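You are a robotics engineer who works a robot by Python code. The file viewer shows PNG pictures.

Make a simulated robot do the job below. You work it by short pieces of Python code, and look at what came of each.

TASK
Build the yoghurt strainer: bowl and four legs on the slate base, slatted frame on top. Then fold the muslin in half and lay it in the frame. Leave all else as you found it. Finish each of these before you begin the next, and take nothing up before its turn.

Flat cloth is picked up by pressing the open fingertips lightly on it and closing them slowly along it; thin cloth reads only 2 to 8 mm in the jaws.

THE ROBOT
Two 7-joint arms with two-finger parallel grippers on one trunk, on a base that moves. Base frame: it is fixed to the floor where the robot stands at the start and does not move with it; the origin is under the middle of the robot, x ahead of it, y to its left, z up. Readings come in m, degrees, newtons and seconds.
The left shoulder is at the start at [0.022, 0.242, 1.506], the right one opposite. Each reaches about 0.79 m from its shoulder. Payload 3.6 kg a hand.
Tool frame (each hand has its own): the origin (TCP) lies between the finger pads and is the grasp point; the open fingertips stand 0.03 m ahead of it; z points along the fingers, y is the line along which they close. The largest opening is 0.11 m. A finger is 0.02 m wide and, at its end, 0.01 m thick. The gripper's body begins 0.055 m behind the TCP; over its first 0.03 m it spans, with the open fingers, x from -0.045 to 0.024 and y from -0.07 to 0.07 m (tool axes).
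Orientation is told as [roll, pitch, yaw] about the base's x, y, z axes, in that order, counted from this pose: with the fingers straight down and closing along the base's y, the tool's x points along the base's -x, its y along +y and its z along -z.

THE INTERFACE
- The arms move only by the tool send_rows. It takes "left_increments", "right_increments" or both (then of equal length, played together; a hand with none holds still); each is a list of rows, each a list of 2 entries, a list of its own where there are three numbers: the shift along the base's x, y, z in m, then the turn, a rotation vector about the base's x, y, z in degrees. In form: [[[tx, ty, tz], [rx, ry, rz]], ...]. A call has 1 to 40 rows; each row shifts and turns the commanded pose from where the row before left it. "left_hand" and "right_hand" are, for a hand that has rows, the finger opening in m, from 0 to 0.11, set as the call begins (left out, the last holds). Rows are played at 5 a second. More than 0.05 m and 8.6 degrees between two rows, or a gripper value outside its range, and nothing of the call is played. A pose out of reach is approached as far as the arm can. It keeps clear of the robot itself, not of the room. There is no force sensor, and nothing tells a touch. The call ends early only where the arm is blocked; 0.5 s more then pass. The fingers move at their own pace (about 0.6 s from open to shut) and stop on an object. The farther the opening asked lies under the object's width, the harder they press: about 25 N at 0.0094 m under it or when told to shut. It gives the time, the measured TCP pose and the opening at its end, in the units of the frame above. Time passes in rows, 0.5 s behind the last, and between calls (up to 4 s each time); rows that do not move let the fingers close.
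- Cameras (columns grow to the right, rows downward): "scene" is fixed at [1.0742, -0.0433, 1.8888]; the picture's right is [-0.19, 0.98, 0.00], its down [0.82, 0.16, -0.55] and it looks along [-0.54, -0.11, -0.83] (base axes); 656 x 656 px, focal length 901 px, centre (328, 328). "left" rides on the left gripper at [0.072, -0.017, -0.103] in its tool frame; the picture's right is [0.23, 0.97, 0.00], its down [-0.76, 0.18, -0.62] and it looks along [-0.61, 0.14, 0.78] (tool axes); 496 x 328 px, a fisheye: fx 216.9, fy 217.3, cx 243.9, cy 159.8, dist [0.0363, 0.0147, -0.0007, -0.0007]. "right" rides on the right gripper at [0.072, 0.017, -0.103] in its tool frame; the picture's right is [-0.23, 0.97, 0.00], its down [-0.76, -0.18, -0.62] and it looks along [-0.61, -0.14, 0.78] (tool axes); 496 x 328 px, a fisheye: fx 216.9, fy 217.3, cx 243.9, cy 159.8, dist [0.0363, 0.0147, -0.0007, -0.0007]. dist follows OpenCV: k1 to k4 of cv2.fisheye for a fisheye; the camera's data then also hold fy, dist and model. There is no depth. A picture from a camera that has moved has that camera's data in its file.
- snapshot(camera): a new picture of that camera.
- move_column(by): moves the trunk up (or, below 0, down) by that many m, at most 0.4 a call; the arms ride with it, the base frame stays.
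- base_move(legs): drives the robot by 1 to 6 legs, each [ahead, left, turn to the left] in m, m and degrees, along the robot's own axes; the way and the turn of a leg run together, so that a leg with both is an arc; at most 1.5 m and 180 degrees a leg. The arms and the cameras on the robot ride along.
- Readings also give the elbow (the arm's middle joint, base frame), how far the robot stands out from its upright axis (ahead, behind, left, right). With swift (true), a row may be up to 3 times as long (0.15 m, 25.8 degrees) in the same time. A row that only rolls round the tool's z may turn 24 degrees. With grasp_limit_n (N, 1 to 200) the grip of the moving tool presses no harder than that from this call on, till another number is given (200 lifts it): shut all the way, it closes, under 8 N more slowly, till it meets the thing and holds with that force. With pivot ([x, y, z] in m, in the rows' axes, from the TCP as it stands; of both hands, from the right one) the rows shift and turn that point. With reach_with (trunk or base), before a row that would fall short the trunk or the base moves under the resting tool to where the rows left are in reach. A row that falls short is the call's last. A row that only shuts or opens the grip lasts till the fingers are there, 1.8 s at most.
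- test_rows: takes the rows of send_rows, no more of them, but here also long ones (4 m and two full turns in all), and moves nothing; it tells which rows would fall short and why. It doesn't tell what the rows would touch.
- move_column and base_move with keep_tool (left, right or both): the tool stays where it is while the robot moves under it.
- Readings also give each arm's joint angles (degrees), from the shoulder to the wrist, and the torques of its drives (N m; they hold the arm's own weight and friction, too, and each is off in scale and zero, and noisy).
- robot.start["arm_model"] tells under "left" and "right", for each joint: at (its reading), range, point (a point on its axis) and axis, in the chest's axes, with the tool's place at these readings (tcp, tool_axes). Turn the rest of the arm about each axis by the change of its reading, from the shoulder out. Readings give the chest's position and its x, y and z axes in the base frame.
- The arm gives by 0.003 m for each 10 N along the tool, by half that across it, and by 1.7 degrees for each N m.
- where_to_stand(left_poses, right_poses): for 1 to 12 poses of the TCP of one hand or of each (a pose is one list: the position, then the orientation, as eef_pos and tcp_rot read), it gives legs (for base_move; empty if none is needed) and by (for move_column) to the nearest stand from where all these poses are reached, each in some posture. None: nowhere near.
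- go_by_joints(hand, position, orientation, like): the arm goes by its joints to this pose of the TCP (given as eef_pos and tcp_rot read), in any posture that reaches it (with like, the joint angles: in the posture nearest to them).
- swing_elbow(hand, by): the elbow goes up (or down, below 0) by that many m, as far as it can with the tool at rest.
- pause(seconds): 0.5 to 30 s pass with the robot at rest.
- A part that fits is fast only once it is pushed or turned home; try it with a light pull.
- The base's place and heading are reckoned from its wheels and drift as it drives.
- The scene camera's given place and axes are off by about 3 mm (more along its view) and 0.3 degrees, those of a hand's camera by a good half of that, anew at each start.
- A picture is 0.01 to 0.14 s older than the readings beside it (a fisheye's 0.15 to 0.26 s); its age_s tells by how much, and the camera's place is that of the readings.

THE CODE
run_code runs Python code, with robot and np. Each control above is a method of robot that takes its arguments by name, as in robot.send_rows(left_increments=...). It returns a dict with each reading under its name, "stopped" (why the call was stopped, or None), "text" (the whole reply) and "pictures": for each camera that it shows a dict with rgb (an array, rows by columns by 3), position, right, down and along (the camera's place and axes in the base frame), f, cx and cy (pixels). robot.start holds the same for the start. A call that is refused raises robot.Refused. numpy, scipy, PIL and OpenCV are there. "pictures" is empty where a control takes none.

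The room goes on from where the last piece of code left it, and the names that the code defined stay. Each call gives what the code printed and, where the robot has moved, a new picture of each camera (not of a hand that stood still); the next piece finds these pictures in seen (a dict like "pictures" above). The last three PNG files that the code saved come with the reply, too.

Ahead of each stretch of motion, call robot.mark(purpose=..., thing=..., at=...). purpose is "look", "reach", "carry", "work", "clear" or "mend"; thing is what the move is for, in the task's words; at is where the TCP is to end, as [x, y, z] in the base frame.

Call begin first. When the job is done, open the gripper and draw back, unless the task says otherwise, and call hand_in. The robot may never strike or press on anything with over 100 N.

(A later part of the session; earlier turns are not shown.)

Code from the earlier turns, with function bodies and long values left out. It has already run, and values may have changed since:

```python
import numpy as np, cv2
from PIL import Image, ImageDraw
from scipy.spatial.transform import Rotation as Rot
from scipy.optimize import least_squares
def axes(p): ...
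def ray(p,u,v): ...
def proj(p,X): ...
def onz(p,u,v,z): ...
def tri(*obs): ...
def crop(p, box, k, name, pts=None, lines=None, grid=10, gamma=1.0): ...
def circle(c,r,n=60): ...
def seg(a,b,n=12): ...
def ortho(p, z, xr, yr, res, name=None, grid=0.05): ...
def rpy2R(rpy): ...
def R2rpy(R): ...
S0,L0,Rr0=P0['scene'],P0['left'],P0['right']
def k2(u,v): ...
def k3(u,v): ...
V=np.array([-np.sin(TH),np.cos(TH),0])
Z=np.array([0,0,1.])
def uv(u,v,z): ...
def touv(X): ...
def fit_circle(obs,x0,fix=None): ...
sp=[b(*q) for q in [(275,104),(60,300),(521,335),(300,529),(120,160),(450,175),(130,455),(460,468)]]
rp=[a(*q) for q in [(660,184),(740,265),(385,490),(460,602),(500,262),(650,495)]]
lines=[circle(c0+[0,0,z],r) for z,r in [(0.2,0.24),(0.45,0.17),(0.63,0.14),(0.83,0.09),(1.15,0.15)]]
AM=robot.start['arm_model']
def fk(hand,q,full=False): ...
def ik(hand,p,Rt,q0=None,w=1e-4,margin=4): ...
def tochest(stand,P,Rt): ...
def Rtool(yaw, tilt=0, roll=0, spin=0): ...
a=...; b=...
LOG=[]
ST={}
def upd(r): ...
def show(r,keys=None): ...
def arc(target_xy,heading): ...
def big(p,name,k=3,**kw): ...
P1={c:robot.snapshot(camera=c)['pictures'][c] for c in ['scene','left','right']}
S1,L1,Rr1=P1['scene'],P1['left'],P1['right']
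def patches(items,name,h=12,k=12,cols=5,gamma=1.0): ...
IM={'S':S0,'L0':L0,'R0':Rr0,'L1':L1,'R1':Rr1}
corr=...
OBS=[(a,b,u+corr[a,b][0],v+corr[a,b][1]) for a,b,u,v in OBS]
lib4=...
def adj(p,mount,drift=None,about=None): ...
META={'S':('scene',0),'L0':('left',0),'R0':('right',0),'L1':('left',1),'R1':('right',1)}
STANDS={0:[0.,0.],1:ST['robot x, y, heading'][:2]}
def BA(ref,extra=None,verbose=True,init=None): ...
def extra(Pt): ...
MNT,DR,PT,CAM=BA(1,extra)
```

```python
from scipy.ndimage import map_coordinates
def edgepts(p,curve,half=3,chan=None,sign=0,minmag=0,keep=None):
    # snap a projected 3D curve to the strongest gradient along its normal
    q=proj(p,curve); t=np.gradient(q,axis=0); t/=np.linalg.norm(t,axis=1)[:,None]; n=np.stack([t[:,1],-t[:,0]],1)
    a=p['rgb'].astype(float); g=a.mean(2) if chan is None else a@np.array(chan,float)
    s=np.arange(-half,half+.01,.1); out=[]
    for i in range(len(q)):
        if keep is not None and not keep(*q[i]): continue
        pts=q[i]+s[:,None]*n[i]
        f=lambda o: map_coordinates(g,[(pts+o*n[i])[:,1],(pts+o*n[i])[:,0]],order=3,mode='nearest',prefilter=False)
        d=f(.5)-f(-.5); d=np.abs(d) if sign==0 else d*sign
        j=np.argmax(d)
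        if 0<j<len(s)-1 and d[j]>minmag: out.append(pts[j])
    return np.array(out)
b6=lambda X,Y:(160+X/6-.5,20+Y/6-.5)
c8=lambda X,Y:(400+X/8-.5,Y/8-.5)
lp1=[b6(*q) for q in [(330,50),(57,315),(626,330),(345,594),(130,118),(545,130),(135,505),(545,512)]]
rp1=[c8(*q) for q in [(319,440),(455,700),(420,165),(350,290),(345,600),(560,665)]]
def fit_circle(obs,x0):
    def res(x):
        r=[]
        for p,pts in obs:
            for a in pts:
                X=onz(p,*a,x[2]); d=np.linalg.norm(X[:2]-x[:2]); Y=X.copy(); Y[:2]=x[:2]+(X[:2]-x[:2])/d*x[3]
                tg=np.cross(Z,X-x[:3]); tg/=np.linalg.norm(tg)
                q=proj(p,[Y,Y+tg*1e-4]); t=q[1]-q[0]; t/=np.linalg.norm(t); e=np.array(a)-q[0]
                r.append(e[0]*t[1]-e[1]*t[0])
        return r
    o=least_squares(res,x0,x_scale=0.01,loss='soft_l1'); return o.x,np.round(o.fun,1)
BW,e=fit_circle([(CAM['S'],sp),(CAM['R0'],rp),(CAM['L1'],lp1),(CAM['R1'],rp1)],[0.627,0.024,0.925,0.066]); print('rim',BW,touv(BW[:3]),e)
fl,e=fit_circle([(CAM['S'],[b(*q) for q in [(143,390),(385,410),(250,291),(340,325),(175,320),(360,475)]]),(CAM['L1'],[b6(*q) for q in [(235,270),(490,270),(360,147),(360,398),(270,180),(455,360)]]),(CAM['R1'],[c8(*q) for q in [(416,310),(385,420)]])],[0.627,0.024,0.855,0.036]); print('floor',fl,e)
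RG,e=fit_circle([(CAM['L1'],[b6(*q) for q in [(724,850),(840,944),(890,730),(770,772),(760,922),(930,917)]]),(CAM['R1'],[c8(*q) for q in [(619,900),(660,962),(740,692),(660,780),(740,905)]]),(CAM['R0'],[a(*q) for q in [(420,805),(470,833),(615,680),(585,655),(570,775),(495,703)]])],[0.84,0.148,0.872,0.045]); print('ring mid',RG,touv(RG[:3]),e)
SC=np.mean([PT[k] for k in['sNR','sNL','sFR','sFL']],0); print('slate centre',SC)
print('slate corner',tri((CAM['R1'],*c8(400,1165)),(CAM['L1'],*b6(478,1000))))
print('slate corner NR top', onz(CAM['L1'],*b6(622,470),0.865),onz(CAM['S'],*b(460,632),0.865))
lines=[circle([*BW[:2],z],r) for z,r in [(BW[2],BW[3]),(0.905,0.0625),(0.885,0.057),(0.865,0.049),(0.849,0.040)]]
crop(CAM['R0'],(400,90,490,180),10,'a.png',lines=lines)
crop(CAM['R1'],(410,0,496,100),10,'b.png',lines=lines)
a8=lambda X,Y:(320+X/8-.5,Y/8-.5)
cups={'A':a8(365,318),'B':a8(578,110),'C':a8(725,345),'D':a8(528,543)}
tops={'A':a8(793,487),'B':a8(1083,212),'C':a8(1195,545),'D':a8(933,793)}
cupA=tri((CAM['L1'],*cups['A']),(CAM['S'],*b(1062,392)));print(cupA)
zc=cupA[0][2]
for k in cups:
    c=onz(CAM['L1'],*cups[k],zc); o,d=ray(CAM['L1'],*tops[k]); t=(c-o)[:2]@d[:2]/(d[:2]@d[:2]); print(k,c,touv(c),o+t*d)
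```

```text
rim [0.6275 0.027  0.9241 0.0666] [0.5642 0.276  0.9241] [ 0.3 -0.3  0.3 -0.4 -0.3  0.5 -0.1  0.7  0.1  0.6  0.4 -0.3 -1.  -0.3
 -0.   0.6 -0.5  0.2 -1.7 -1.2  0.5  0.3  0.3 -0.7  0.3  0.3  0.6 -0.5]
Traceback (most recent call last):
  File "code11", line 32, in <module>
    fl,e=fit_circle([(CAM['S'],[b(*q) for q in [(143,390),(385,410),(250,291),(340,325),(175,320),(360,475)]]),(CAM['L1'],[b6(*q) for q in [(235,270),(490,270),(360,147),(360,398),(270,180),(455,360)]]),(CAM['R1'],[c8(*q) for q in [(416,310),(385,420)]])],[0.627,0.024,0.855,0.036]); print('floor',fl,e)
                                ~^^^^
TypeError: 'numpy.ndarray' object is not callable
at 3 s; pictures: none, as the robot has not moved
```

```python
def cp(x0,y0,k): return lambda X,Y:(x0+X/k-.5,y0+Y/k-.5)
b4=cp(380,400,4); r8=cp(380,90,8)
fl,e=fit_circle([(CAM['S'],[b4(*q) for q in [(143,390),(385,410),(250,291),(340,325),(175,320),(360,475)]]),(CAM['L1'],[b6(*q) for q in [(235,270),(490,270),(360,147),(360,398),(270,180),(455,360)]]),(CAM['R1'],[c8(*q) for q in [(416,310),(385,420)]])],[0.627,0.024,0.855,0.036]); print('floor',fl,e)
RG,e=fit_circle([(CAM['L1'],[b6(*q) for q in [(724,850),(840,944),(890,730),(770,772),(760,922),(930,917)]]),(CAM['R1'],[c8(*q) for q in [(619,900),(660,962),(740,692),(660,780),(740,905)]]),(CAM['R0'],[r8(*q) for q in [(420,805),(470,833),(615,680),(585,655),(570,775),(495,703)]])],[0.84,0.148,0.872,0.045]); print('ring mid',RG,touv(RG[:3]),e)
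SC=np.mean([PT[k] for k in['sNR','sNL','sFR','sFL']],0); print('slate centre',SC)
print('slate corner',tri((CAM['R1'],*c8(400,1165)),(CAM['L1'],*b6(478,1000))))
print('slate corner NR top', tri((CAM['L1'],*b6(622,470)),(CAM['S'],*b4(460,632))))
lines=[circle([*BW[:2],z],r) for z,r in [(BW[2],BW[3]),(0.905,0.0625),(0.885,0.057),(0.865,0.049),(0.849,0.040)]]
crop(CAM['R0'],(400,90,490,180),10,'a.png',lines=lines)
crop(CAM['R1'],(410,0,496,100),10,'b.png',lines=lines)
a8=cp(320,0,8)
cups={'A':a8(365,318),'B':a8(578,110),'C':a8(725,345),'D':a8(528,543)}
tops={'A':a8(793,487),'B':a8(1083,212),'C':a8(1195,545),'D':a8(933,793)}
cupA=tri((CAM['L1'],*cups['A']),(CAM['S'],*b4(1062,392)));print(cupA)
zc=cupA[0][2]
for k in cups:
    c=onz(CAM['L1'],*cups[k],zc); o,d=ray(CAM['L1'],*tops[k]); t=(c-o)[:2]@d[:2]/(d[:2]@d[:2]); print(k,c,touv(c),o+t*d)
```

```text
floor [0.6281 0.0264 0.8559 0.0364] [-0.1 -0.7 -0.3  0.2 -0.4  0.1  0.9  0.2  0.3 -0.2  0.1 -0.1  0.4  0.2]
ring mid [0.8414 0.1485 0.8764 0.0467] [0.7116 0.4729 0.8764] [-0.2  0.  -0.2  0.1  0.  -0.2  0.4  0.  -0.3  0.6  0.4 -0.6  0.2  0.4
 -0.  -0.2  0.2]
slate centre [0.8407 0.1478 0.8974]
slate corner (array([0.8882, 0.0044, 0.8786]), [0.0018, 0.0018])
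slate corner NR top (array([0.6949, 0.0888, 0.8716]), [0.001, 0.001])
(array([0.6066, 0.2497, 0.9121]), [0.0002, 0.0002])
A [0.6067 0.2495 0.9121] [0.4561 0.4715 0.9121] [0.6067 0.2495 1.0307]
B [0.5687 0.295  0.9121] [0.4031 0.498  0.9121] [0.5694 0.295  1.032 ]
C [0.6131 0.3326 0.9121] [0.4287 0.5503 0.9121] [0.6148 0.3322 1.0316]
D [0.6522 0.2879 0.9121] [0.4824 0.525  0.9121] [0.6526 0.2877 1.0299]
at 3 s; pictures: a.png, b.png
```

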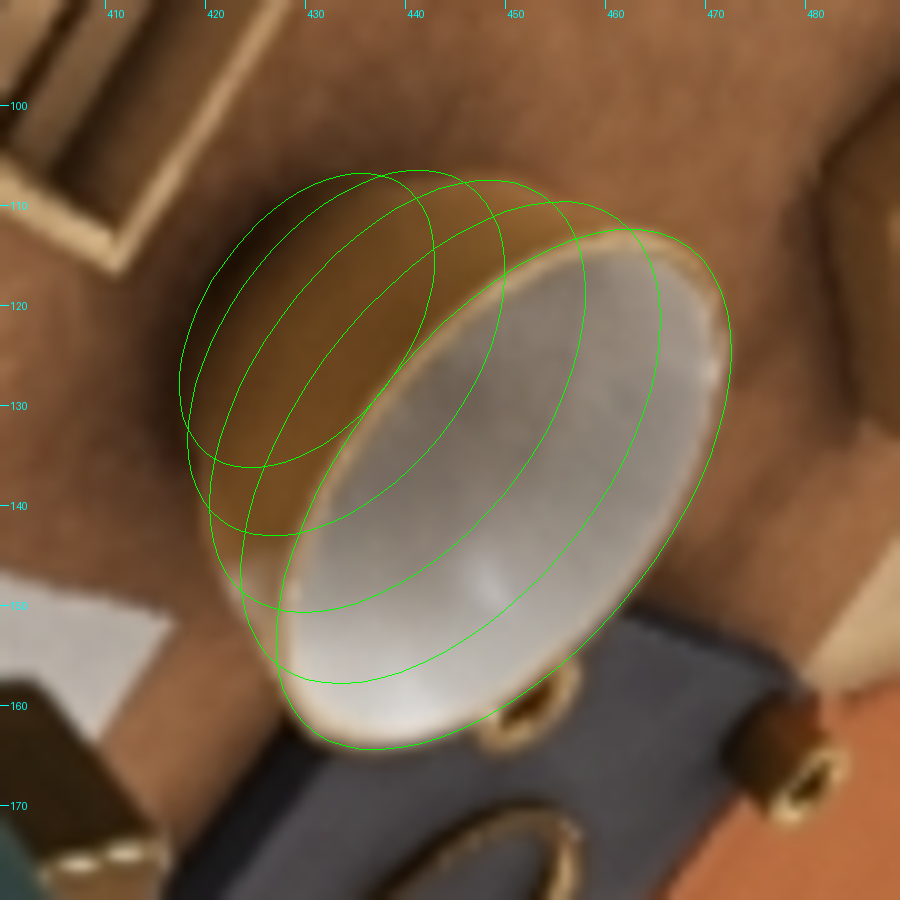

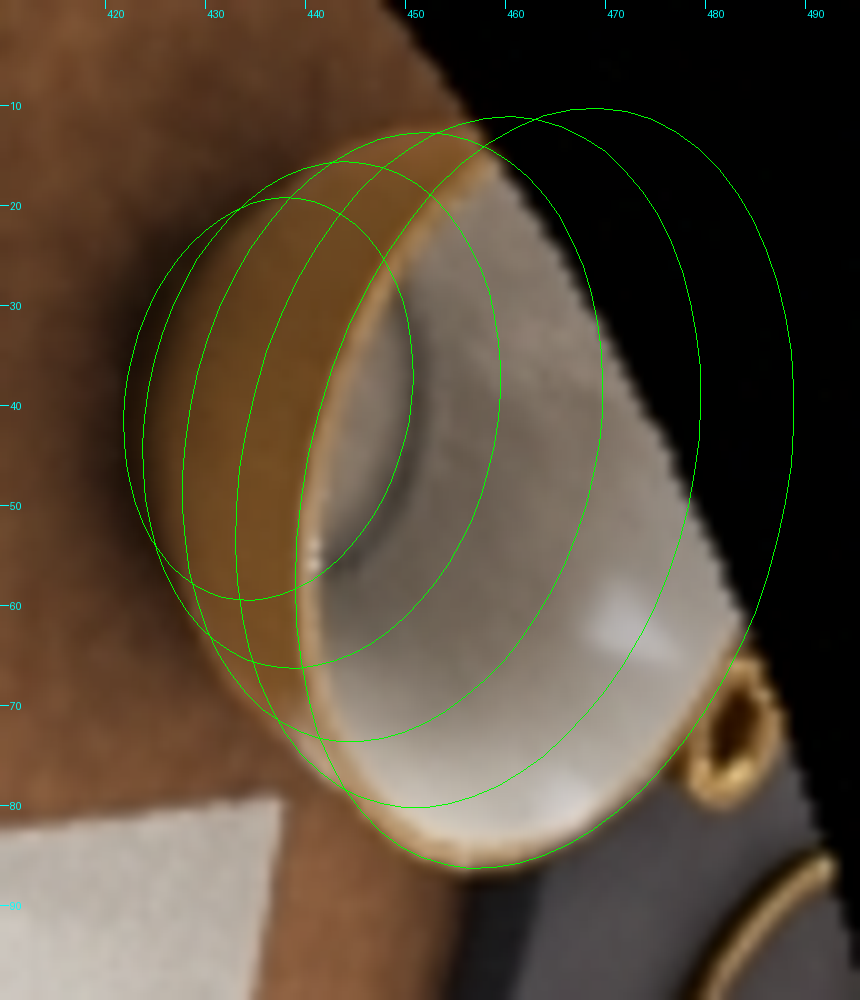

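```python
# slate top height from its right side face
pb=[touv(onz(CAM['R1'],*c8(*q),0.848)) for q in [(345,1130),(395,930),(440,760)]]; print(pb)
for q in [(402,1130),(462,900),(505,740)]:
    o,d=ray(CAM['R1'],*c8(*q)); t=(np.mean([p[1] for p in pb])-o@V)/(d@V); print(touv(o+t*d))
lib5=r'''
def swivel(hand,q):
    a,b,pts=fk(hand,q,True); s,e,w=pts[1],pts[3],pts[5]
    n=(w-s)/np.linalg.norm(w-s); dn=-Z+n*(Z@n); dn/=np.linalg.norm(dn); side=np.cross(n,dn)*(1 if hand=='left' else -1)
    r=e-s; return np.degrees(np.arctan2(r@side,r@dn))
def iks(hand,p,Rt,sw,q0=None,margin=3):
    m=AM[hand]; rg=np.array(m['range']); q0=np.array(m['at'] if q0 is None else q0,float)
    q0=np.clip(q0,rg[:,0]+margin+.1,rg[:,1]-margin-.1)
    def res(q):
        a,b=fk(hand,q)
        return np.r_[a-p,0.2*Rot.from_matrix(b@Rt.T).as_rotvec(),0.0001*(swivel(hand,q)-sw)]
    o=least_squares(res,q0,bounds=(rg[:,0]+margin,rg[:,1]-margin),max_nfev=60)
    return o.x,np.linalg.norm(o.fun[:6])
def stand_now(dz=0):
    return (np.array(ST['chest position'])+[0,0,dz],ST['robot x, y, heading'][2])
def chk(hand,name,P,Rt,stand,sw=80,q0=None):
    p,R=tochest(stand,P,Rt); q,e=iks(hand,p,R,sw,q0)
    a,b,pts=fk(hand,q,True); Rz=Rot.from_euler('z',stand[1],degrees=True).as_matrix()
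    print(f'{name:10s} err {e*1000:4.1f} q',q.round(0),'sw',round(swivel(hand,q)),'elbow',touv(Rz@pts[3]+stand[0]).round(2),'d',round(np.linalg.norm(pts[5]-pts[1]),3))
    return q
'''
open('lib5.py','w').write(lib5); exec(lib5)
print(swivel('left',ST['left_joint angles']),swivel('right',ST['right_joint angles']))
Y0=-23.6
Rb=Rtool(Y0,0,-11); print(touv(Rb[:,2]))
Gb=np.array([*BW[:2],0.920])+0.0645*V
Pb=np.array([*SC[:2],0.944])+0.0645*V
q=chk('left','pre now',Gb+[0,0,0.08],Rb,stand_now(),80,[42,56,-60,88,93,-92,55])
for dz in(-0.25,):
  st=stand_now(dz)
  for sw in(70,95):
    q1=chk('left','grasp',Gb,Rb,st,sw,q); q1=chk('left','place',Pb,Rb,st,sw,q1)
    qq=q1
    for nm,P,R in [('D',uv(.482,.525,1.005),Rtool(Y0-71,30)),('D2',uv(.482,.525,1.005),Rtool(Y0+109,30)),('FL',uv(.803,.564,1.0),Rtool(Y0,30)),('A',uv(.456,.4715,1.005),Rtool(Y0+19,30)),('FR',uv(.803,.38,1.0),Rtool(Y0-13,30)),('C',uv(.429,.55,1.005),Rtool(Y0)),('B',uv(.403,.498,1.005),Rtool(Y0)),('NR',uv(.62,.38,1.0),Rtool(Y0))]:
        chk('left',nm,P,R,st,sw,q1)
r=robot.test_rows(left_increments=[[[0,0,-0.1],[0,0,0]]]); print(r)
```

```text
[array([0.8239, 0.3663, 0.848 ]), array([0.7478, 0.3607, 0.848 ]), array([0.6912, 0.3613, 0.848 ])]
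[0.8052 0.3628 0.8735]
[0.7263 0.3628 0.8685]
[0.6755 0.3628 0.8687]
6.7062176107756635 82.27015994969038
[-0.     -0.1908 -0.9816]
pre now    err  0.0 q [ 53.  15. -92.  65.  85. -66.  73.] sw 80 elbow [0.41 0.58 1.32] d 0.537
grasp      err  0.0 q [ 60.  24. -76.  93.  97. -98.  95.] sw 70 elbow [0.42 0.63 1.11] d 0.456
place      err  0.0 q [  67.   28.  -66.   51.  108. -100.   51.] sw 70 elbow [0.43 0.65 1.16] d 0.566
D          err  0.0 q [ 18.  64. -24. 128. 106. -88.   1.] sw 70 elbow [0.24 0.8  1.12] d 0.314
D2         err 93.7 q [ 117.   28. -144.  103.  142.  -82.  169.] sw 135 elbow [0.43 0.66 1.37] d 0.421
FL         err  0.0 q [ 70.  30. -66.  57.  76. -76.  48.] sw 70 elbow [0.43 0.66 1.17] d 0.556
A          err 13.2 q [  53.   42.  -74.  141.   99. -152.  166.] sw 69 elbow [0.37 0.72 1.11] d 0.256
FR         err  0.0 q [ 73.  10. -72.  48.  76. -74.  47.] sw 70 elbow [0.46 0.55 1.18] d 0.572
C          err  0.0 q [  35.   61.  -43.  137.  120. -132.  113.] sw 70 elbow [0.28 0.79 1.13] d 0.275
B          err  3.5 q [  46.   54.  -57.  141.  121. -134.  128.] sw 70 elbow [0.32 0.77 1.13] d 0.256
NR         err  0.0 q [  70.   21.  -72.   83.  111. -121.  100.] sw 70 elbow [0.45 0.61 1.16] d 0.487
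grasp      err  0.0 q [  79.   25. -102.   93.  103.  -75.   91.] sw 95 elbow [0.45 0.63 1.19] d 0.456
place      err  0.0 q [ 79.  30. -94.  51. 124. -86.  45.] sw 95 elbow [0.44 0.66 1.2 ] d 0.566
D          err  0.0 q [ 74.  77. -90. 128. 104. -60.  -6.] sw 95 elbow [0.26 0.83 1.23] d 0.314
D2         err 93.7 q [ 117.   28. -144.  103.  142.  -82.  169.] sw 135 elbow [0.43 0.66 1.37] d 0.421
FL         err  0.0 q [ 83.  32. -95.  57.  90. -62.  50.] sw 95 elbow [0.44 0.66 1.22] d 0.556
A          err 13.2 q [  84.   42. -106.  141.   89. -121.  163.] sw 94 elbow [0.41 0.71 1.22] d 0.256
FR         err  0.0 q [ 83.  11. -97.  48.  92. -62.  49.] sw 95 elbow [0.47 0.56 1.22] d 0.572
C          err  0.0 q [  87.   69. -101.  137.  109.  -98.  100.] sw 95 elbow [0.31 0.81 1.24] d 0.275
B          err  3.5 q [  87.   58. -102.  141.  108.  -99.  115.] sw 95 elbow [0.35 0.78 1.24] d 0.256
NR         err  0.0 q [ 87.  23. -98.  83. 118. -97.  92.] sw 95 elbow [0.46 0.62 1.24] d 0.487
{'stopped': None, 'text': 'every row is in reach', 'every row is in reach': '', 'pictures': {}}
at 3 s; pictures: scene
```

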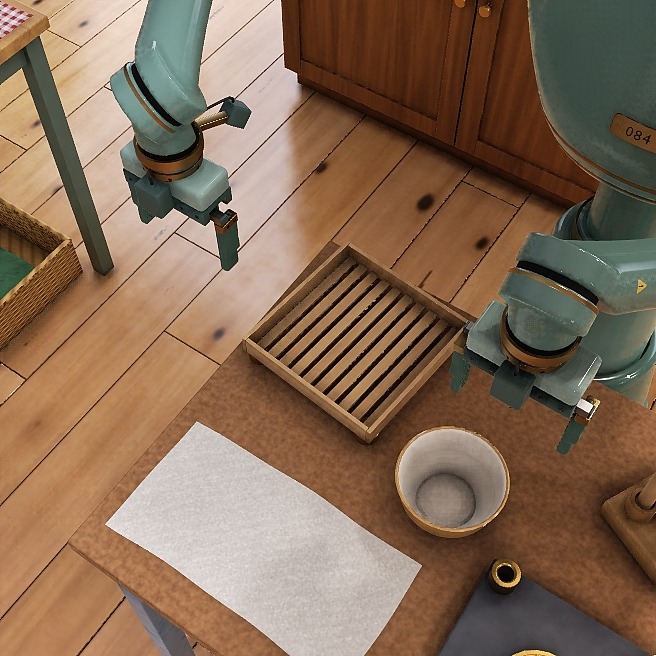

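```python
st=stand_now(); Rz=Rot.from_euler('z',st[1],degrees=True).as_matrix()
pre=Gb-Rb[:,2]*0.09
qp=chk('left','pre',pre,Rb,st,75,[53,15,-92,65,85,-66,73])
q0=np.array(ST['left_joint angles'])
for s in np.linspace(0,1,6):
    a_,b_,pts=fk('left',q0+(qp-q0)*s,True); print(round(s,1),touv(Rz@a_+st[0]).round(3),touv(Rz@b_[:,2]).round(2),touv(Rz@pts[3]+st[0]).round(2))
print(R2rpy(Rb), rpy2R(R2rpy(Rb))-Rb)
```

```text
pre        err  0.0 q [ 50.  19. -86.  69.  83. -71.  73.] sw 75 elbow [0.4  0.6  1.31] d 0.527
0.0 [0.548 0.311 1.115] [ 0.  0. -1.] [0.31 0.47 1.24]
0.2 [0.549 0.285 1.105] [ 0.02 -0.07 -1.  ] [0.33 0.49 1.25]
0.4 [0.547 0.276 1.086] [ 0.01 -0.12 -0.99] [0.35 0.52 1.26]
0.6 [0.547 0.286 1.06 ] [-0.   -0.15 -0.99] [0.37 0.54 1.28]
0.8 [0.552 0.313 1.033] [-0.01 -0.18 -0.98] [0.39 0.57 1.29]
1.0 [0.564 0.358 1.008] [-0.   -0.19 -0.98] [0.4  0.6  1.31]
[-11.    0.  -23.6] [[ 0.  0.  0.]
 [-0.  0.  0.]
 [ 0.  0.  0.]]
at 3 s; pictures: none, as the robot has not moved
```

```python
def fl_(x): return [round(float(v),5) for v in x]
robot.mark(purpose='reach',thing='bowl',at=fl_(Gb))
r=upd(robot.go_by_joints(hand='left',position=fl_(pre),orientation=fl_(R2rpy(Rb)),like=fl_(qp))); show(r)
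print(touv(ST['left_elbow']),swivel('left',ST['left_joint angles']))
if r['stopped'] is None and swivel('left',ST['left_joint angles'])>55:
    r=upd(robot.move_column(by=-0.21,keep_tool='both')); show(r)
    print(touv(ST['left_elbow']),swivel('left',ST['left_joint angles']),touv(ST['right_elbow']),swivel('right',ST['right_joint angles']))
```

```text
time_s: 5.2
left_eef_pos: [0.6608, 0.1027, 1.0073]
left_tcp_rot: [-10.9, 0.2, -24.0]
left_width: 0.1099
left_joint angles: [49.5, 18.5, -83.9, 68.9, 82.8, -72.2, 72.1]
left_joint torques: [15.7, -2.52, 4.76, 1.11, 0.03, 0.28, -0.11]
left_elbow: [0.6012, 0.3904, 1.3068]
right_eef_pos: [0.4653, -0.3116, 1.1065]
right_tcp_rot: [0.1, 0.0, -24.4]
right_width: 0.1104
right_joint angles: [42.7, 56.6, -60.7, 88.2, 93.3, -92.3, 55.2]
right_joint torques: [10.73, 7.42, 5.93, 2.79, -0.1, 0.23, -0.01]
right_elbow: [0.1837, -0.3015, 1.371]
trunk travel left (down, up): [-0.619, 0.144]
robot x, y, heading: [0.242, 0.2089, -24.6]
stands out: [0.484, 0.322, 0.383, 0.561]
chest position: [0.2418, 0.2092, 1.5055]
chest axes: [[0.91, -0.4146, -0.0055], [0.4146, 0.91, 0.0003], [0.0049, -0.0026, 1.0]]
[0.3946 0.5984 1.3068] 73.45480835546199
time_s: 9.0
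left_eef_pos: [0.6609, 0.1015, 1.0084]
left_tcp_rot: [-10.9, 0.1, -23.4]
left_width: 0.1099
left_joint angles: [72.7, 30.5, -81.8, 103.5, 104.7, -97.3, 102.0]
left_joint torques: [15.96, -1.82, 6.22, -0.06, 0.0, 0.25, -0.08]
left_elbow: [0.6775, 0.4241, 1.1994]
right_eef_pos: [0.4653, -0.3126, 1.1073]
right_tcp_rot: [0.1, 0.0, -24.4]
right_width: 0.1104
right_joint angles: [68.6, 68.9, -58.6, 107.4, 127.1, -124.2, 78.8]
right_joint torques: [9.92, 5.41, 6.45, 1.36, 0.0, 0.29, 0.06]
right_elbow: [0.1808, -0.3355, 1.2498]
trunk travel left (down, up): [-0.409, 0.354]
robot x, y, heading: [0.242, 0.2089, -24.6]
stands out: [0.482, 0.322, 0.438, 0.596]
chest position: [0.2618, 0.201, 1.2966]
chest axes: [[0.9079, -0.4137, -0.0674], [0.4146, 0.91, 0.0001], [0.0613, -0.028, 0.9977]]
[0.451  0.6599 1.1994] 79.15002768655702 [ 0.3    -0.2351  1.2498] 76.99630055113025
at 9 s; pictures: scene, left
```

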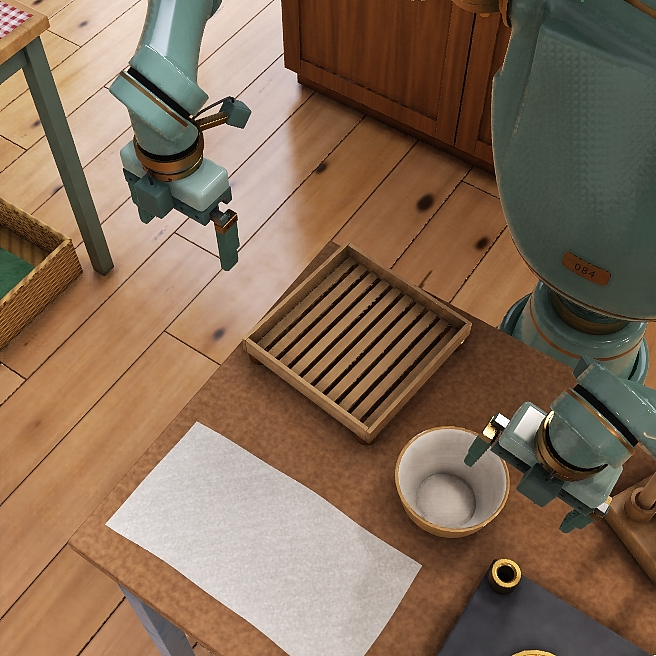

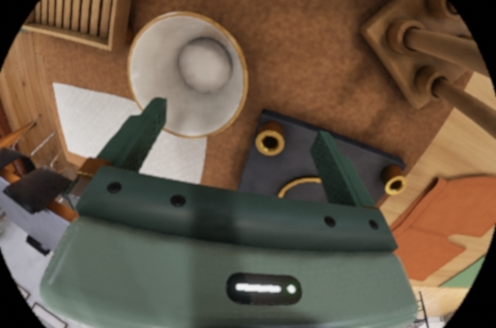

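```python
def snap(c): return robot.snapshot(camera=c)['pictures'][c]
def cal(p,c): return adj(p,MNT[c])
L2=snap('left'); p=cal(L2,'left')
ZT=0.848; ZS=0.870
lines=[circle(BW[:3],BW[3]),circle(RG[:3],RG[3])]+[circle(PT[k],0.0165) for k in['sNR','sNL']]
LEG={'A':np.array([0.6067,0.2495,0.9121]),'B':np.array([0.5687,0.295,0.9121]),'C':np.array([0.6131,0.3326,0.9121]),'D':np.array([0.6522,0.2879,0.9121])}
lines+=[circle(c,0.01) for c in LEG.values()]+[seg(c,c+[0,0,0.119]) for c in LEG.values()]
big(p,'a.png',lines=lines,pts=[PT[k] for k in['cNR','cFR','fFL','fFR']])
```

```text
at 9 s; pictures: a.png
```

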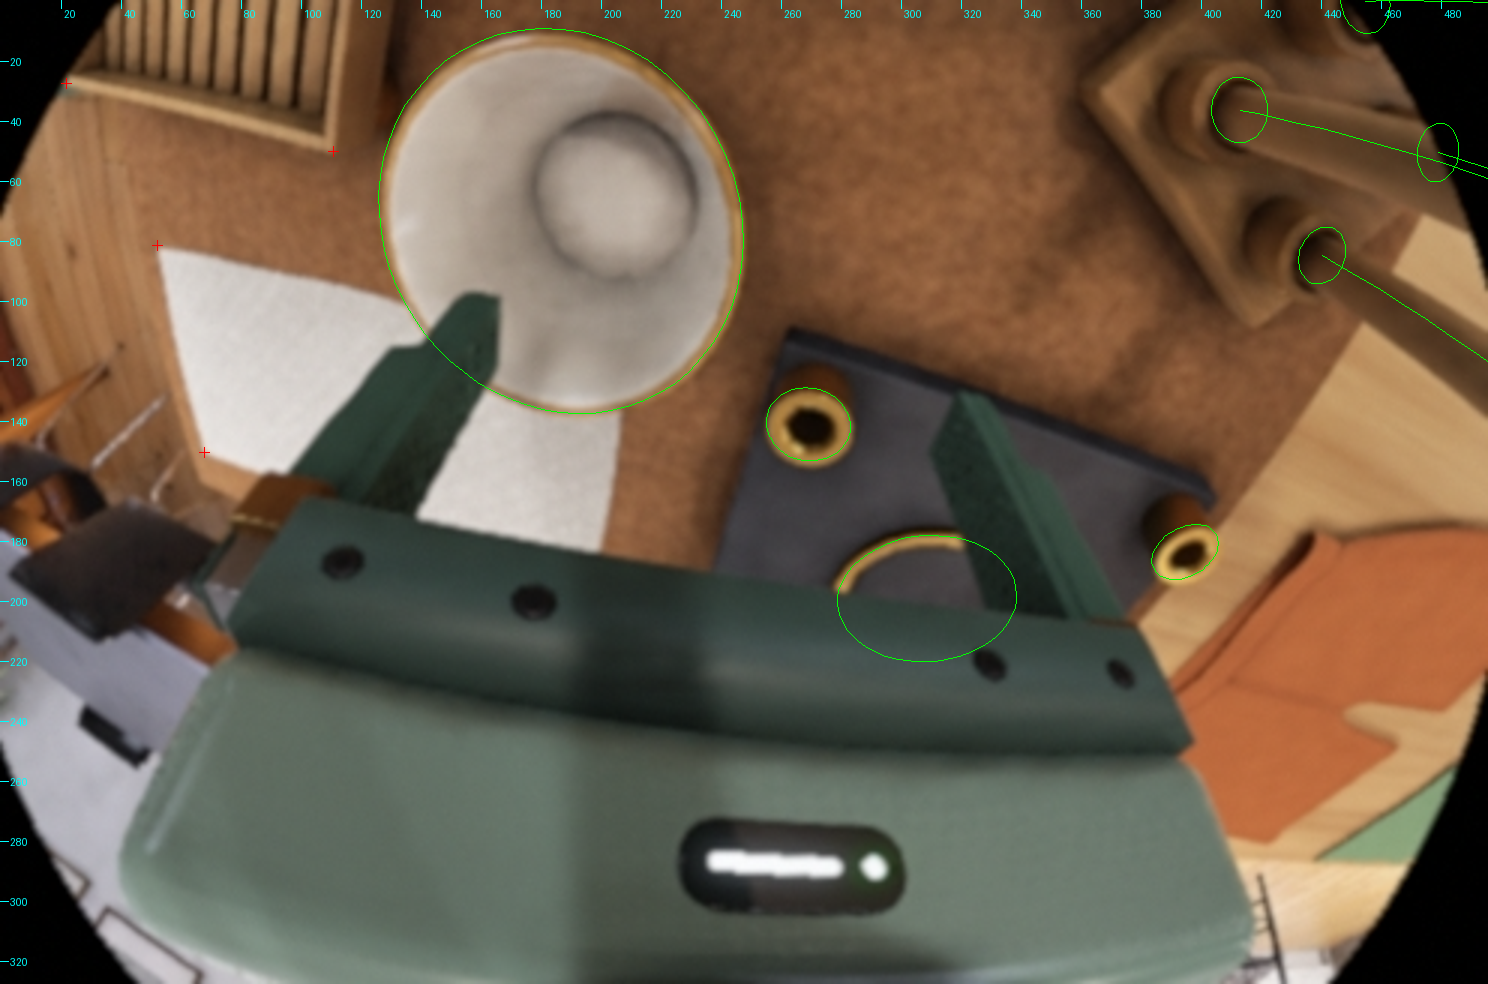

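```python
lib6=r'''
from scipy.spatial.transform import Slerp
def pose(h): return np.array(ST[h+'_eef_pos']),rpy2R(ST[h+'_tcp_rot'])
CMD={}
def dense(wps,blend=0.03):
    # polyline through poses with rounded corners; returns positions, rotations
    P=[np.array(w[0],float) for w in wps]; Rs=Rot.from_matrix([w[1] for w in wps]); n=len(P)
    sl=Slerp(np.arange(n),Rs); L=[max(np.linalg.norm(P[i+1]-P[i]),1e-6) for i in range(n-1)]
    lin=lambda t:np.array([np.interp(t,np.arange(n),[p[k] for p in P]) for k in range(3)])
    pos=[];ts=[];t0=0
    for i in range(1,n):
        if i<n-1:
            bl=wps[i][2] if len(wps[i])>2 else blend
            b=min(bl,L[i-1]*.5,L[i]*.5); ta=i-b/L[i-1]; tb=i+b/L[i]
        else: ta=tb=i
        for t in np.linspace(t0,ta,30): pos.append(lin(t)); ts.append(t)
        if tb>ta:
            for s in np.linspace(0,1,20):
                pos.append((1-s)**2*lin(ta)+2*s*(1-s)*P[i]+s*s*lin(tb)); ts.append((1-s)**2*ta+2*s*(1-s)*i+s*s*tb)
        t0=tb
    return np.array(pos),sl(np.clip(ts,0,n-1))
def plan(wps,v=0.035,w=7.0,v0=0.012,v1=0.006,acc=0.008,blend=0.03,n=None):
    pos,rs=dense(wps,blend)
    ds=np.maximum(np.linalg.norm(np.diff(pos,axis=0),axis=1),np.degrees((rs[1:]*rs[:-1].inv()).magnitude())*v/w)+1e-9
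    s=np.r_[0,np.cumsum(ds)]; S=s[-1]; g=np.linspace(0,S,400)
    sp=np.minimum(v,np.minimum(np.sqrt(v0**2+2*acc*g),np.sqrt(v1**2+2*acc*(S-g))))
    T=np.r_[0,np.cumsum(np.diff(g)/((sp[1:]+sp[:-1])/2))]
    if n is None: n=max(1,int(np.ceil(T[-1])))
    sk=np.interp(np.linspace(0,T[-1],n+1),T,g)
    Pk=np.stack([np.interp(sk,s,pos[:,k]) for k in range(3)],1); Rk=Slerp(s,rs)(np.clip(sk,0,s[-1]))
    return Pk,Rk
def torows(Pk,Rk): return [[fl_(Pk[i+1]-Pk[i]),fl_((Rk[i+1]*Rk[i].inv()).as_rotvec(degrees=True))] for i in range(len(Pk)-1)]
ZR=[[0,0,0],[0,0,0]]
def brief(r):
    print('t',r.get('time_s'),'stopped:',r['stopped'])
    known=('time_s','left_','right_','trunk travel','robot x','stands out','chest ')
    for l in r['text'].split('\n'):
        if not l.startswith(known): print('  !',l)
    for h in('left','right'):
        p,R=pose(h); e=''
        if h in CMD: e=f'dev mm {(touv(p-CMD[h][0])*1000).round(1)} deg {Rot.from_matrix(R@CMD[h][1].T).as_rotvec(degrees=True).round(1)}'
        print(h,'uvz',touv(p),'rot',ST[h+'_tcp_rot'],'w',ST[h+'_width'],e,'\n    q',ST[h+'_joint angles'],'tq',ST[h+'_joint torques'],'elbow',touv(ST[h+'_elbow']).round(2),'sw',round(swivel(h,ST[h+'_joint angles'])))
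def mk(h,wps,start=None,**kw):
    s=start or CMD.get(h) or pose(h)
    return torows(*plan([s]+list(wps),**kw))
def send(left=None,right=None,lw=None,rw=None,test=False,quiet=False,**kw):
    a={}
    if left is not None and right is not None:
        n=max(len(left),len(right)); left=left+[ZR]*(n-len(left)); right=right+[ZR]*(n-len(right))
    if left is not None: a['left_increments']=left
    if right is not None: a['right_increments']=right
    if test:
        t=robot.test_rows(**a); print(t['text']); return t['text']=='every row is in reach'
    if lw is not None: a['left_hand']=lw
    if rw is not None: a['right_hand']=rw
    for h,rows in(('left',left),('right',right)):
        if rows is not None:
            p,R=CMD.get(h) or pose(h)
            for d,t in rows: p=p+np.array(d); R=Rot.from_rotvec(t,degrees=True).as_matrix()@R
            CMD[h]=(p,R)
    r=upd(robot.send_rows(**a,**kw))
    if not quiet or r['stopped']: brief(r)
    return r
'''
open('lib6.py','w').write(lib6); exec(lib6)
CMD['left']=(pre,Rb)
Gb=np.array([0.6275,0.027,0.920])+0.0640*V
rows=mk('left',[(Gb,Rb)],v=0.025); print(len(rows))
if send(rows,test=True):
    robot.mark(purpose='reach',thing='bowl',at=fl_(Gb))
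    r=send(rows,lw=0.035)
    L3=snap('left'); big(cal(L3,'left'),'a.png',lines=[circle(BW[:3],BW[3])])
```

```text
5
every row is in reach
t 10.6 stopped: None
  ! left joints allow a turn about the tool's z of: [260.0, -70.0]
left uvz [0.5637 0.3403 0.9204] rot [-11.0, 0.2, -23.6] w 0.0346 dev mm [-0.5  0.4  0.4] deg [0.1 0.2 0. ] 
    q [63.0, 25.3, -83.6, 93.9, 91.9, -88.8, 94.6] tq [15.81, -1.32, 6.17, 1.35, -0.13, 0.34, -0.07] elbow [0.44 0.64 1.14] sw 76
right uvz [ 0.5516 -0.1003  1.1069] rot [0.1, 0.0, -24.4] w 0.1104  
    q [68.6, 69.0, -58.6, 107.4, 127.1, -124.2, 78.8] tq [9.9, 5.04, 6.43, 1.2, -0.06, 0.16, 0.03] elbow [ 0.3  -0.24  1.25] sw 77
at 11 s; pictures: scene, left, a.png
```

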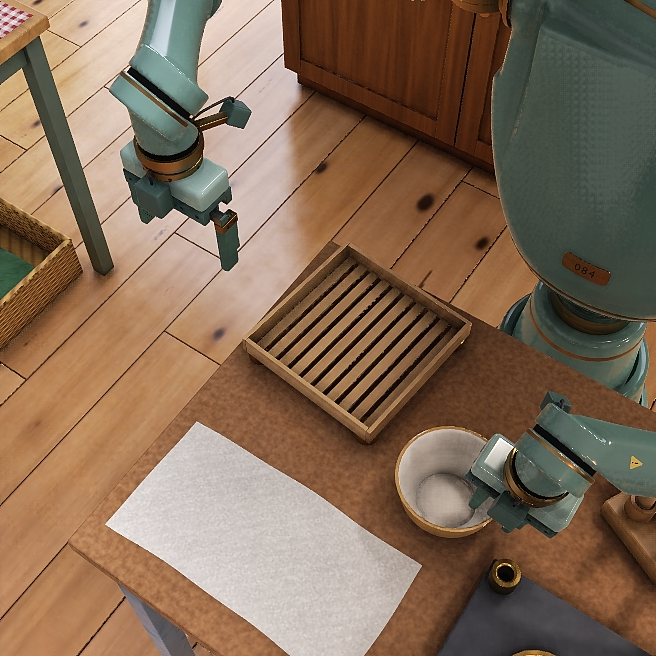

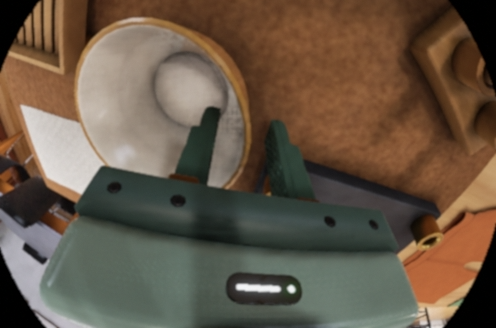

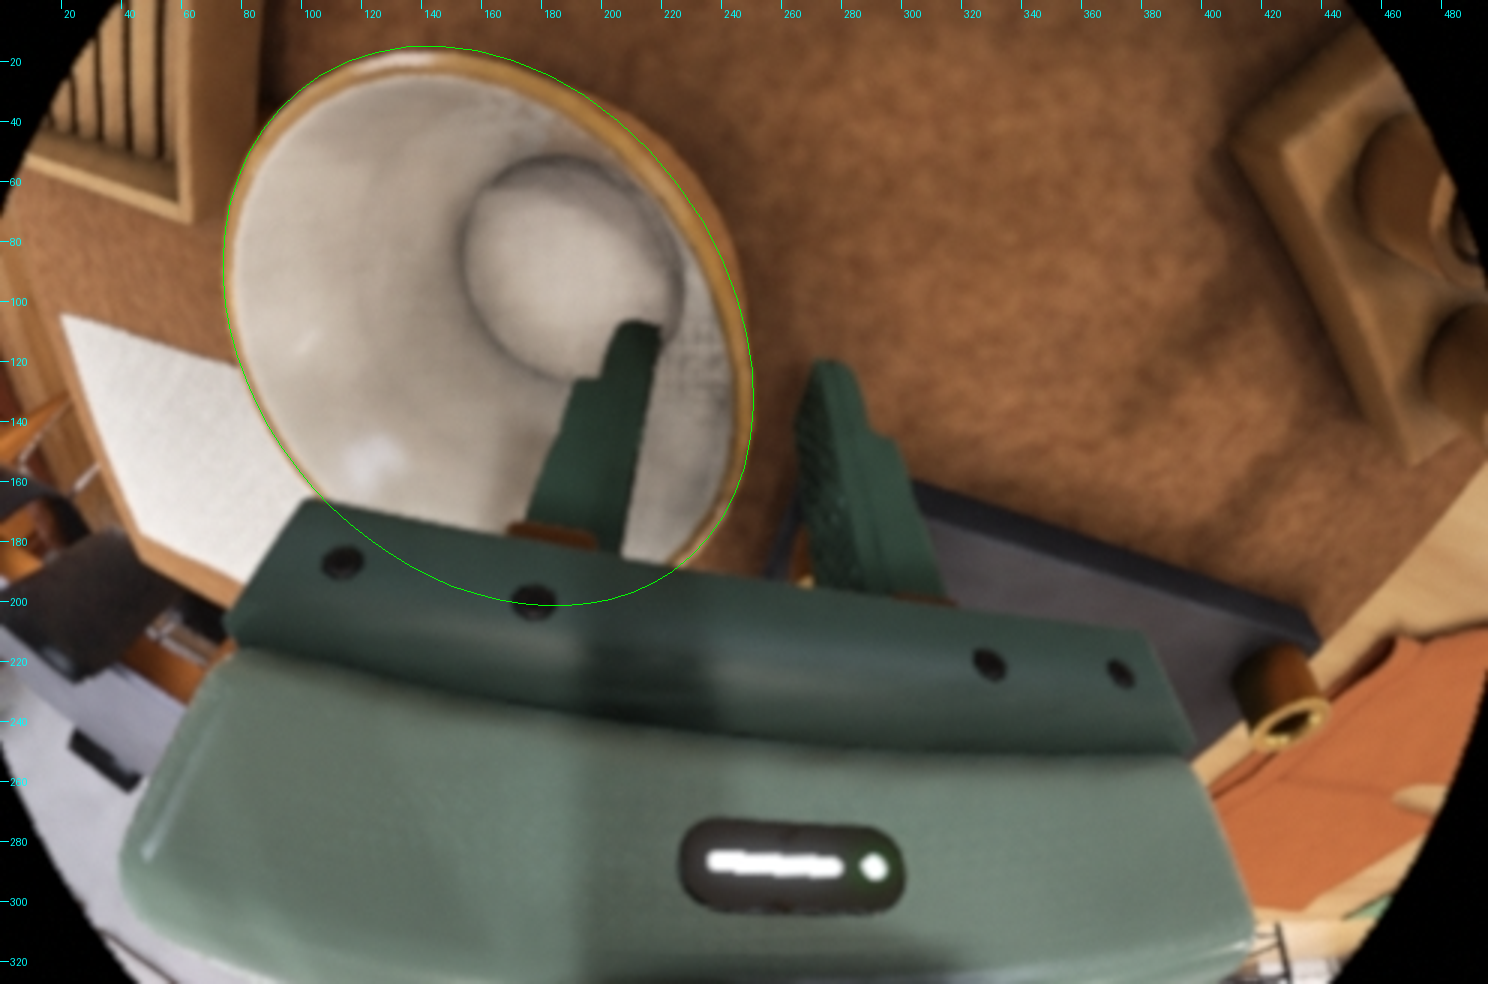

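```python
r=send([ZR],lw=0.0)
L4=snap('left'); big(cal(L4,'left'),'a.png',lines=[circle(BW[:3],BW[3])])
```

```text
t 11.1 stopped: None
  ! left joints allow a turn about the tool's z of: [260.0, -70.0]
left uvz [0.5643 0.3401 0.9204] rot [-11.1, 0.3, -23.6] w 0.0065 dev mm [0.1 0.1 0.4] deg [0.  0.3 0. ] 
    q [62.9, 25.3, -83.5, 93.8, 92.0, -88.7, 94.4] tq [14.84, -1.18, 5.57, 0.79, 0.0, 0.21, -0.23] elbow [0.44 0.64 1.14] sw 76
right uvz [ 0.5517 -0.1003  1.1068] rot [0.1, 0.1, -24.4] w 0.1104  
    q [68.6, 68.9, -58.6, 107.4, 127.1, -124.2, 78.8] tq [10.03, 5.1, 6.66, 1.23, -0.07, 0.15, 0.01] elbow [ 0.3  -0.24  1.25] sw 77
at 11 s; pictures: scene, left, a.png
```

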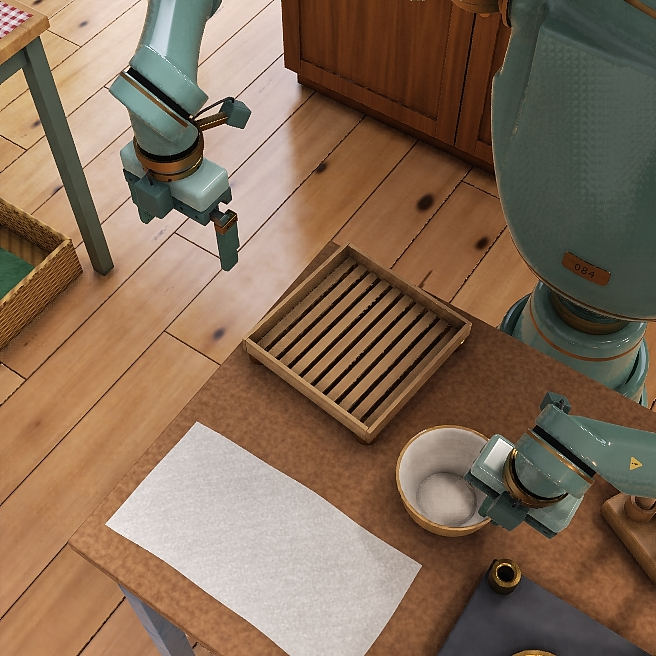

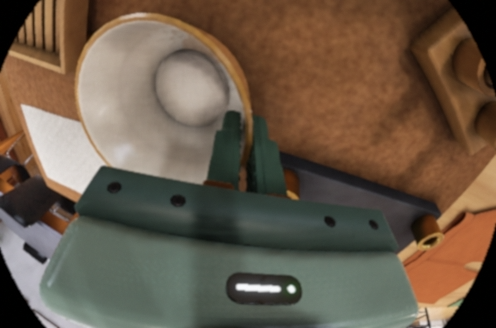

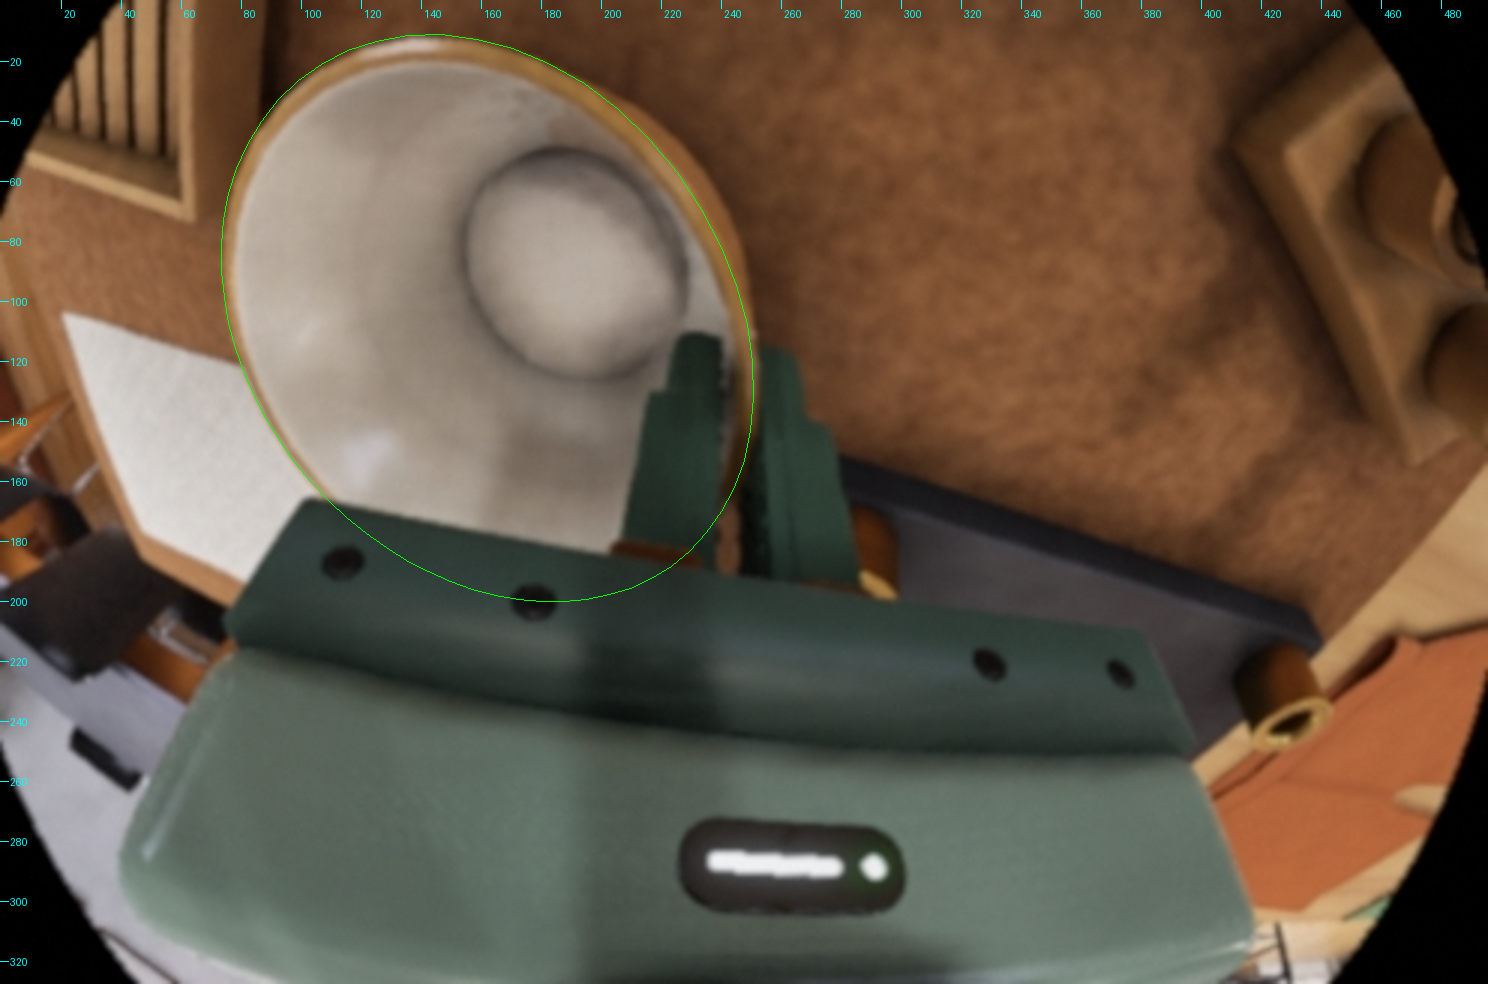

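```python
def cam_in_tool(p,h,r):
    t=np.array(r[h+'_eef_pos']); R=rpy2R(r[h+'_tcp_rot']); return R.T@(p['position']-t), R.T@axes(p)
for p,r_ in[(L0,LOG[0]),(L1,LOG[1]),(L2,LOG[3]),(L3,LOG[4]),(L4,LOG[5])]:
    a_,b_=cam_in_tool(p,'left',r_); print(a_,b_[:,2],b_[:,0],p['position'],p['age_s'])
off=Gb-np.array([0.6275,0.027,ZT])+0.000*V
Pb=np.array([0.841,0.148,ZS])+off
rows=mk('left',[(Gb+[0,0,0.08],Rb,0.035),(Pb+[0,0,0.055],Rb,0.03),(Pb+[0,0,0.018],Rb)],v=0.03,v0=0.008); print(len(rows))
if send(rows,test=True) and send(mk('left',[(Pb,Rb)]),test=True):
    robot.mark(purpose='carry',thing='bowl',at=fl_(Pb))
    r=send(rows)
    L5=snap('left'); R5=snap('right'); S5=snap('scene')
    d=CMD['left'][0]-Gb
    big(cal(L5,'left'),'a.png',lines=[circle(BW[:3]+d,BW[3]),circle(RG[:3],RG[3]),circle(fl[:3]+d,fl[3])])
    crop(cal(R5,'right'),(430,40,496,160),9,'b.png',lines=[circle(BW[:3]+d,BW[3]),circle(RG[:3],RG[3])])
```

```text
[ 0.0734 -0.0171 -0.1032] [-0.6065  0.1407  0.7825] [0.2289 0.9735 0.0022] [0.3367 0.0134 1.2163] 0.196
[ 0.0737 -0.0169 -0.1054] [-0.6066  0.1427  0.7821] [ 0.227   0.9739 -0.0016] [0.551  0.0828 1.217 ] 0.195
[ 0.0737 -0.0171 -0.1049] [-0.6068  0.1424  0.7819] [0.2285 0.9735 0.    ] [0.5946 0.1335 1.1148] 0.206
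[ 0.0743 -0.0179 -0.1042] [-0.6083  0.1422  0.7809] [ 0.2267  0.974  -0.0008] [0.586  0.1179 1.0264] 0.187
[ 0.0731 -0.017  -0.104 ] [-0.6082  0.1406  0.7811] [0.2275 0.9738 0.0019] [0.5882 0.1178 1.0261] 0.202
14
every row is in reach
every row is in reach
t 15.0 stopped: None
  ! left joints allow a turn about the tool's z of: [220.0, -120.0]
left uvz [0.7112 0.535  0.9603] rot [-10.7, 0.1, -23.7] w 0.0065 dev mm [-0.2 -1.3  0.3] deg [ 0.3 -0.  -0.1] 
    q [69.8, 32.3, -72.1, 59.4, 108.6, -94.6, 52.8] tq [20.45, 0.95, 6.0, 0.45, 0.26, 0.38, -0.11] elbow [0.44 0.67 1.19] sw 76
right uvz [ 0.5503 -0.0984  1.1078] rot [0.1, 0.1, -24.4] w 0.1104  
    q [68.6, 68.9, -58.6, 107.4, 127.1, -124.2, 78.8] tq [10.31, 5.1, 6.82, 1.01, -0.06, 0.15, 0.01] elbow [ 0.3  -0.24  1.25] sw 77
at 15 s; pictures: scene, left, a.png, b.png
```

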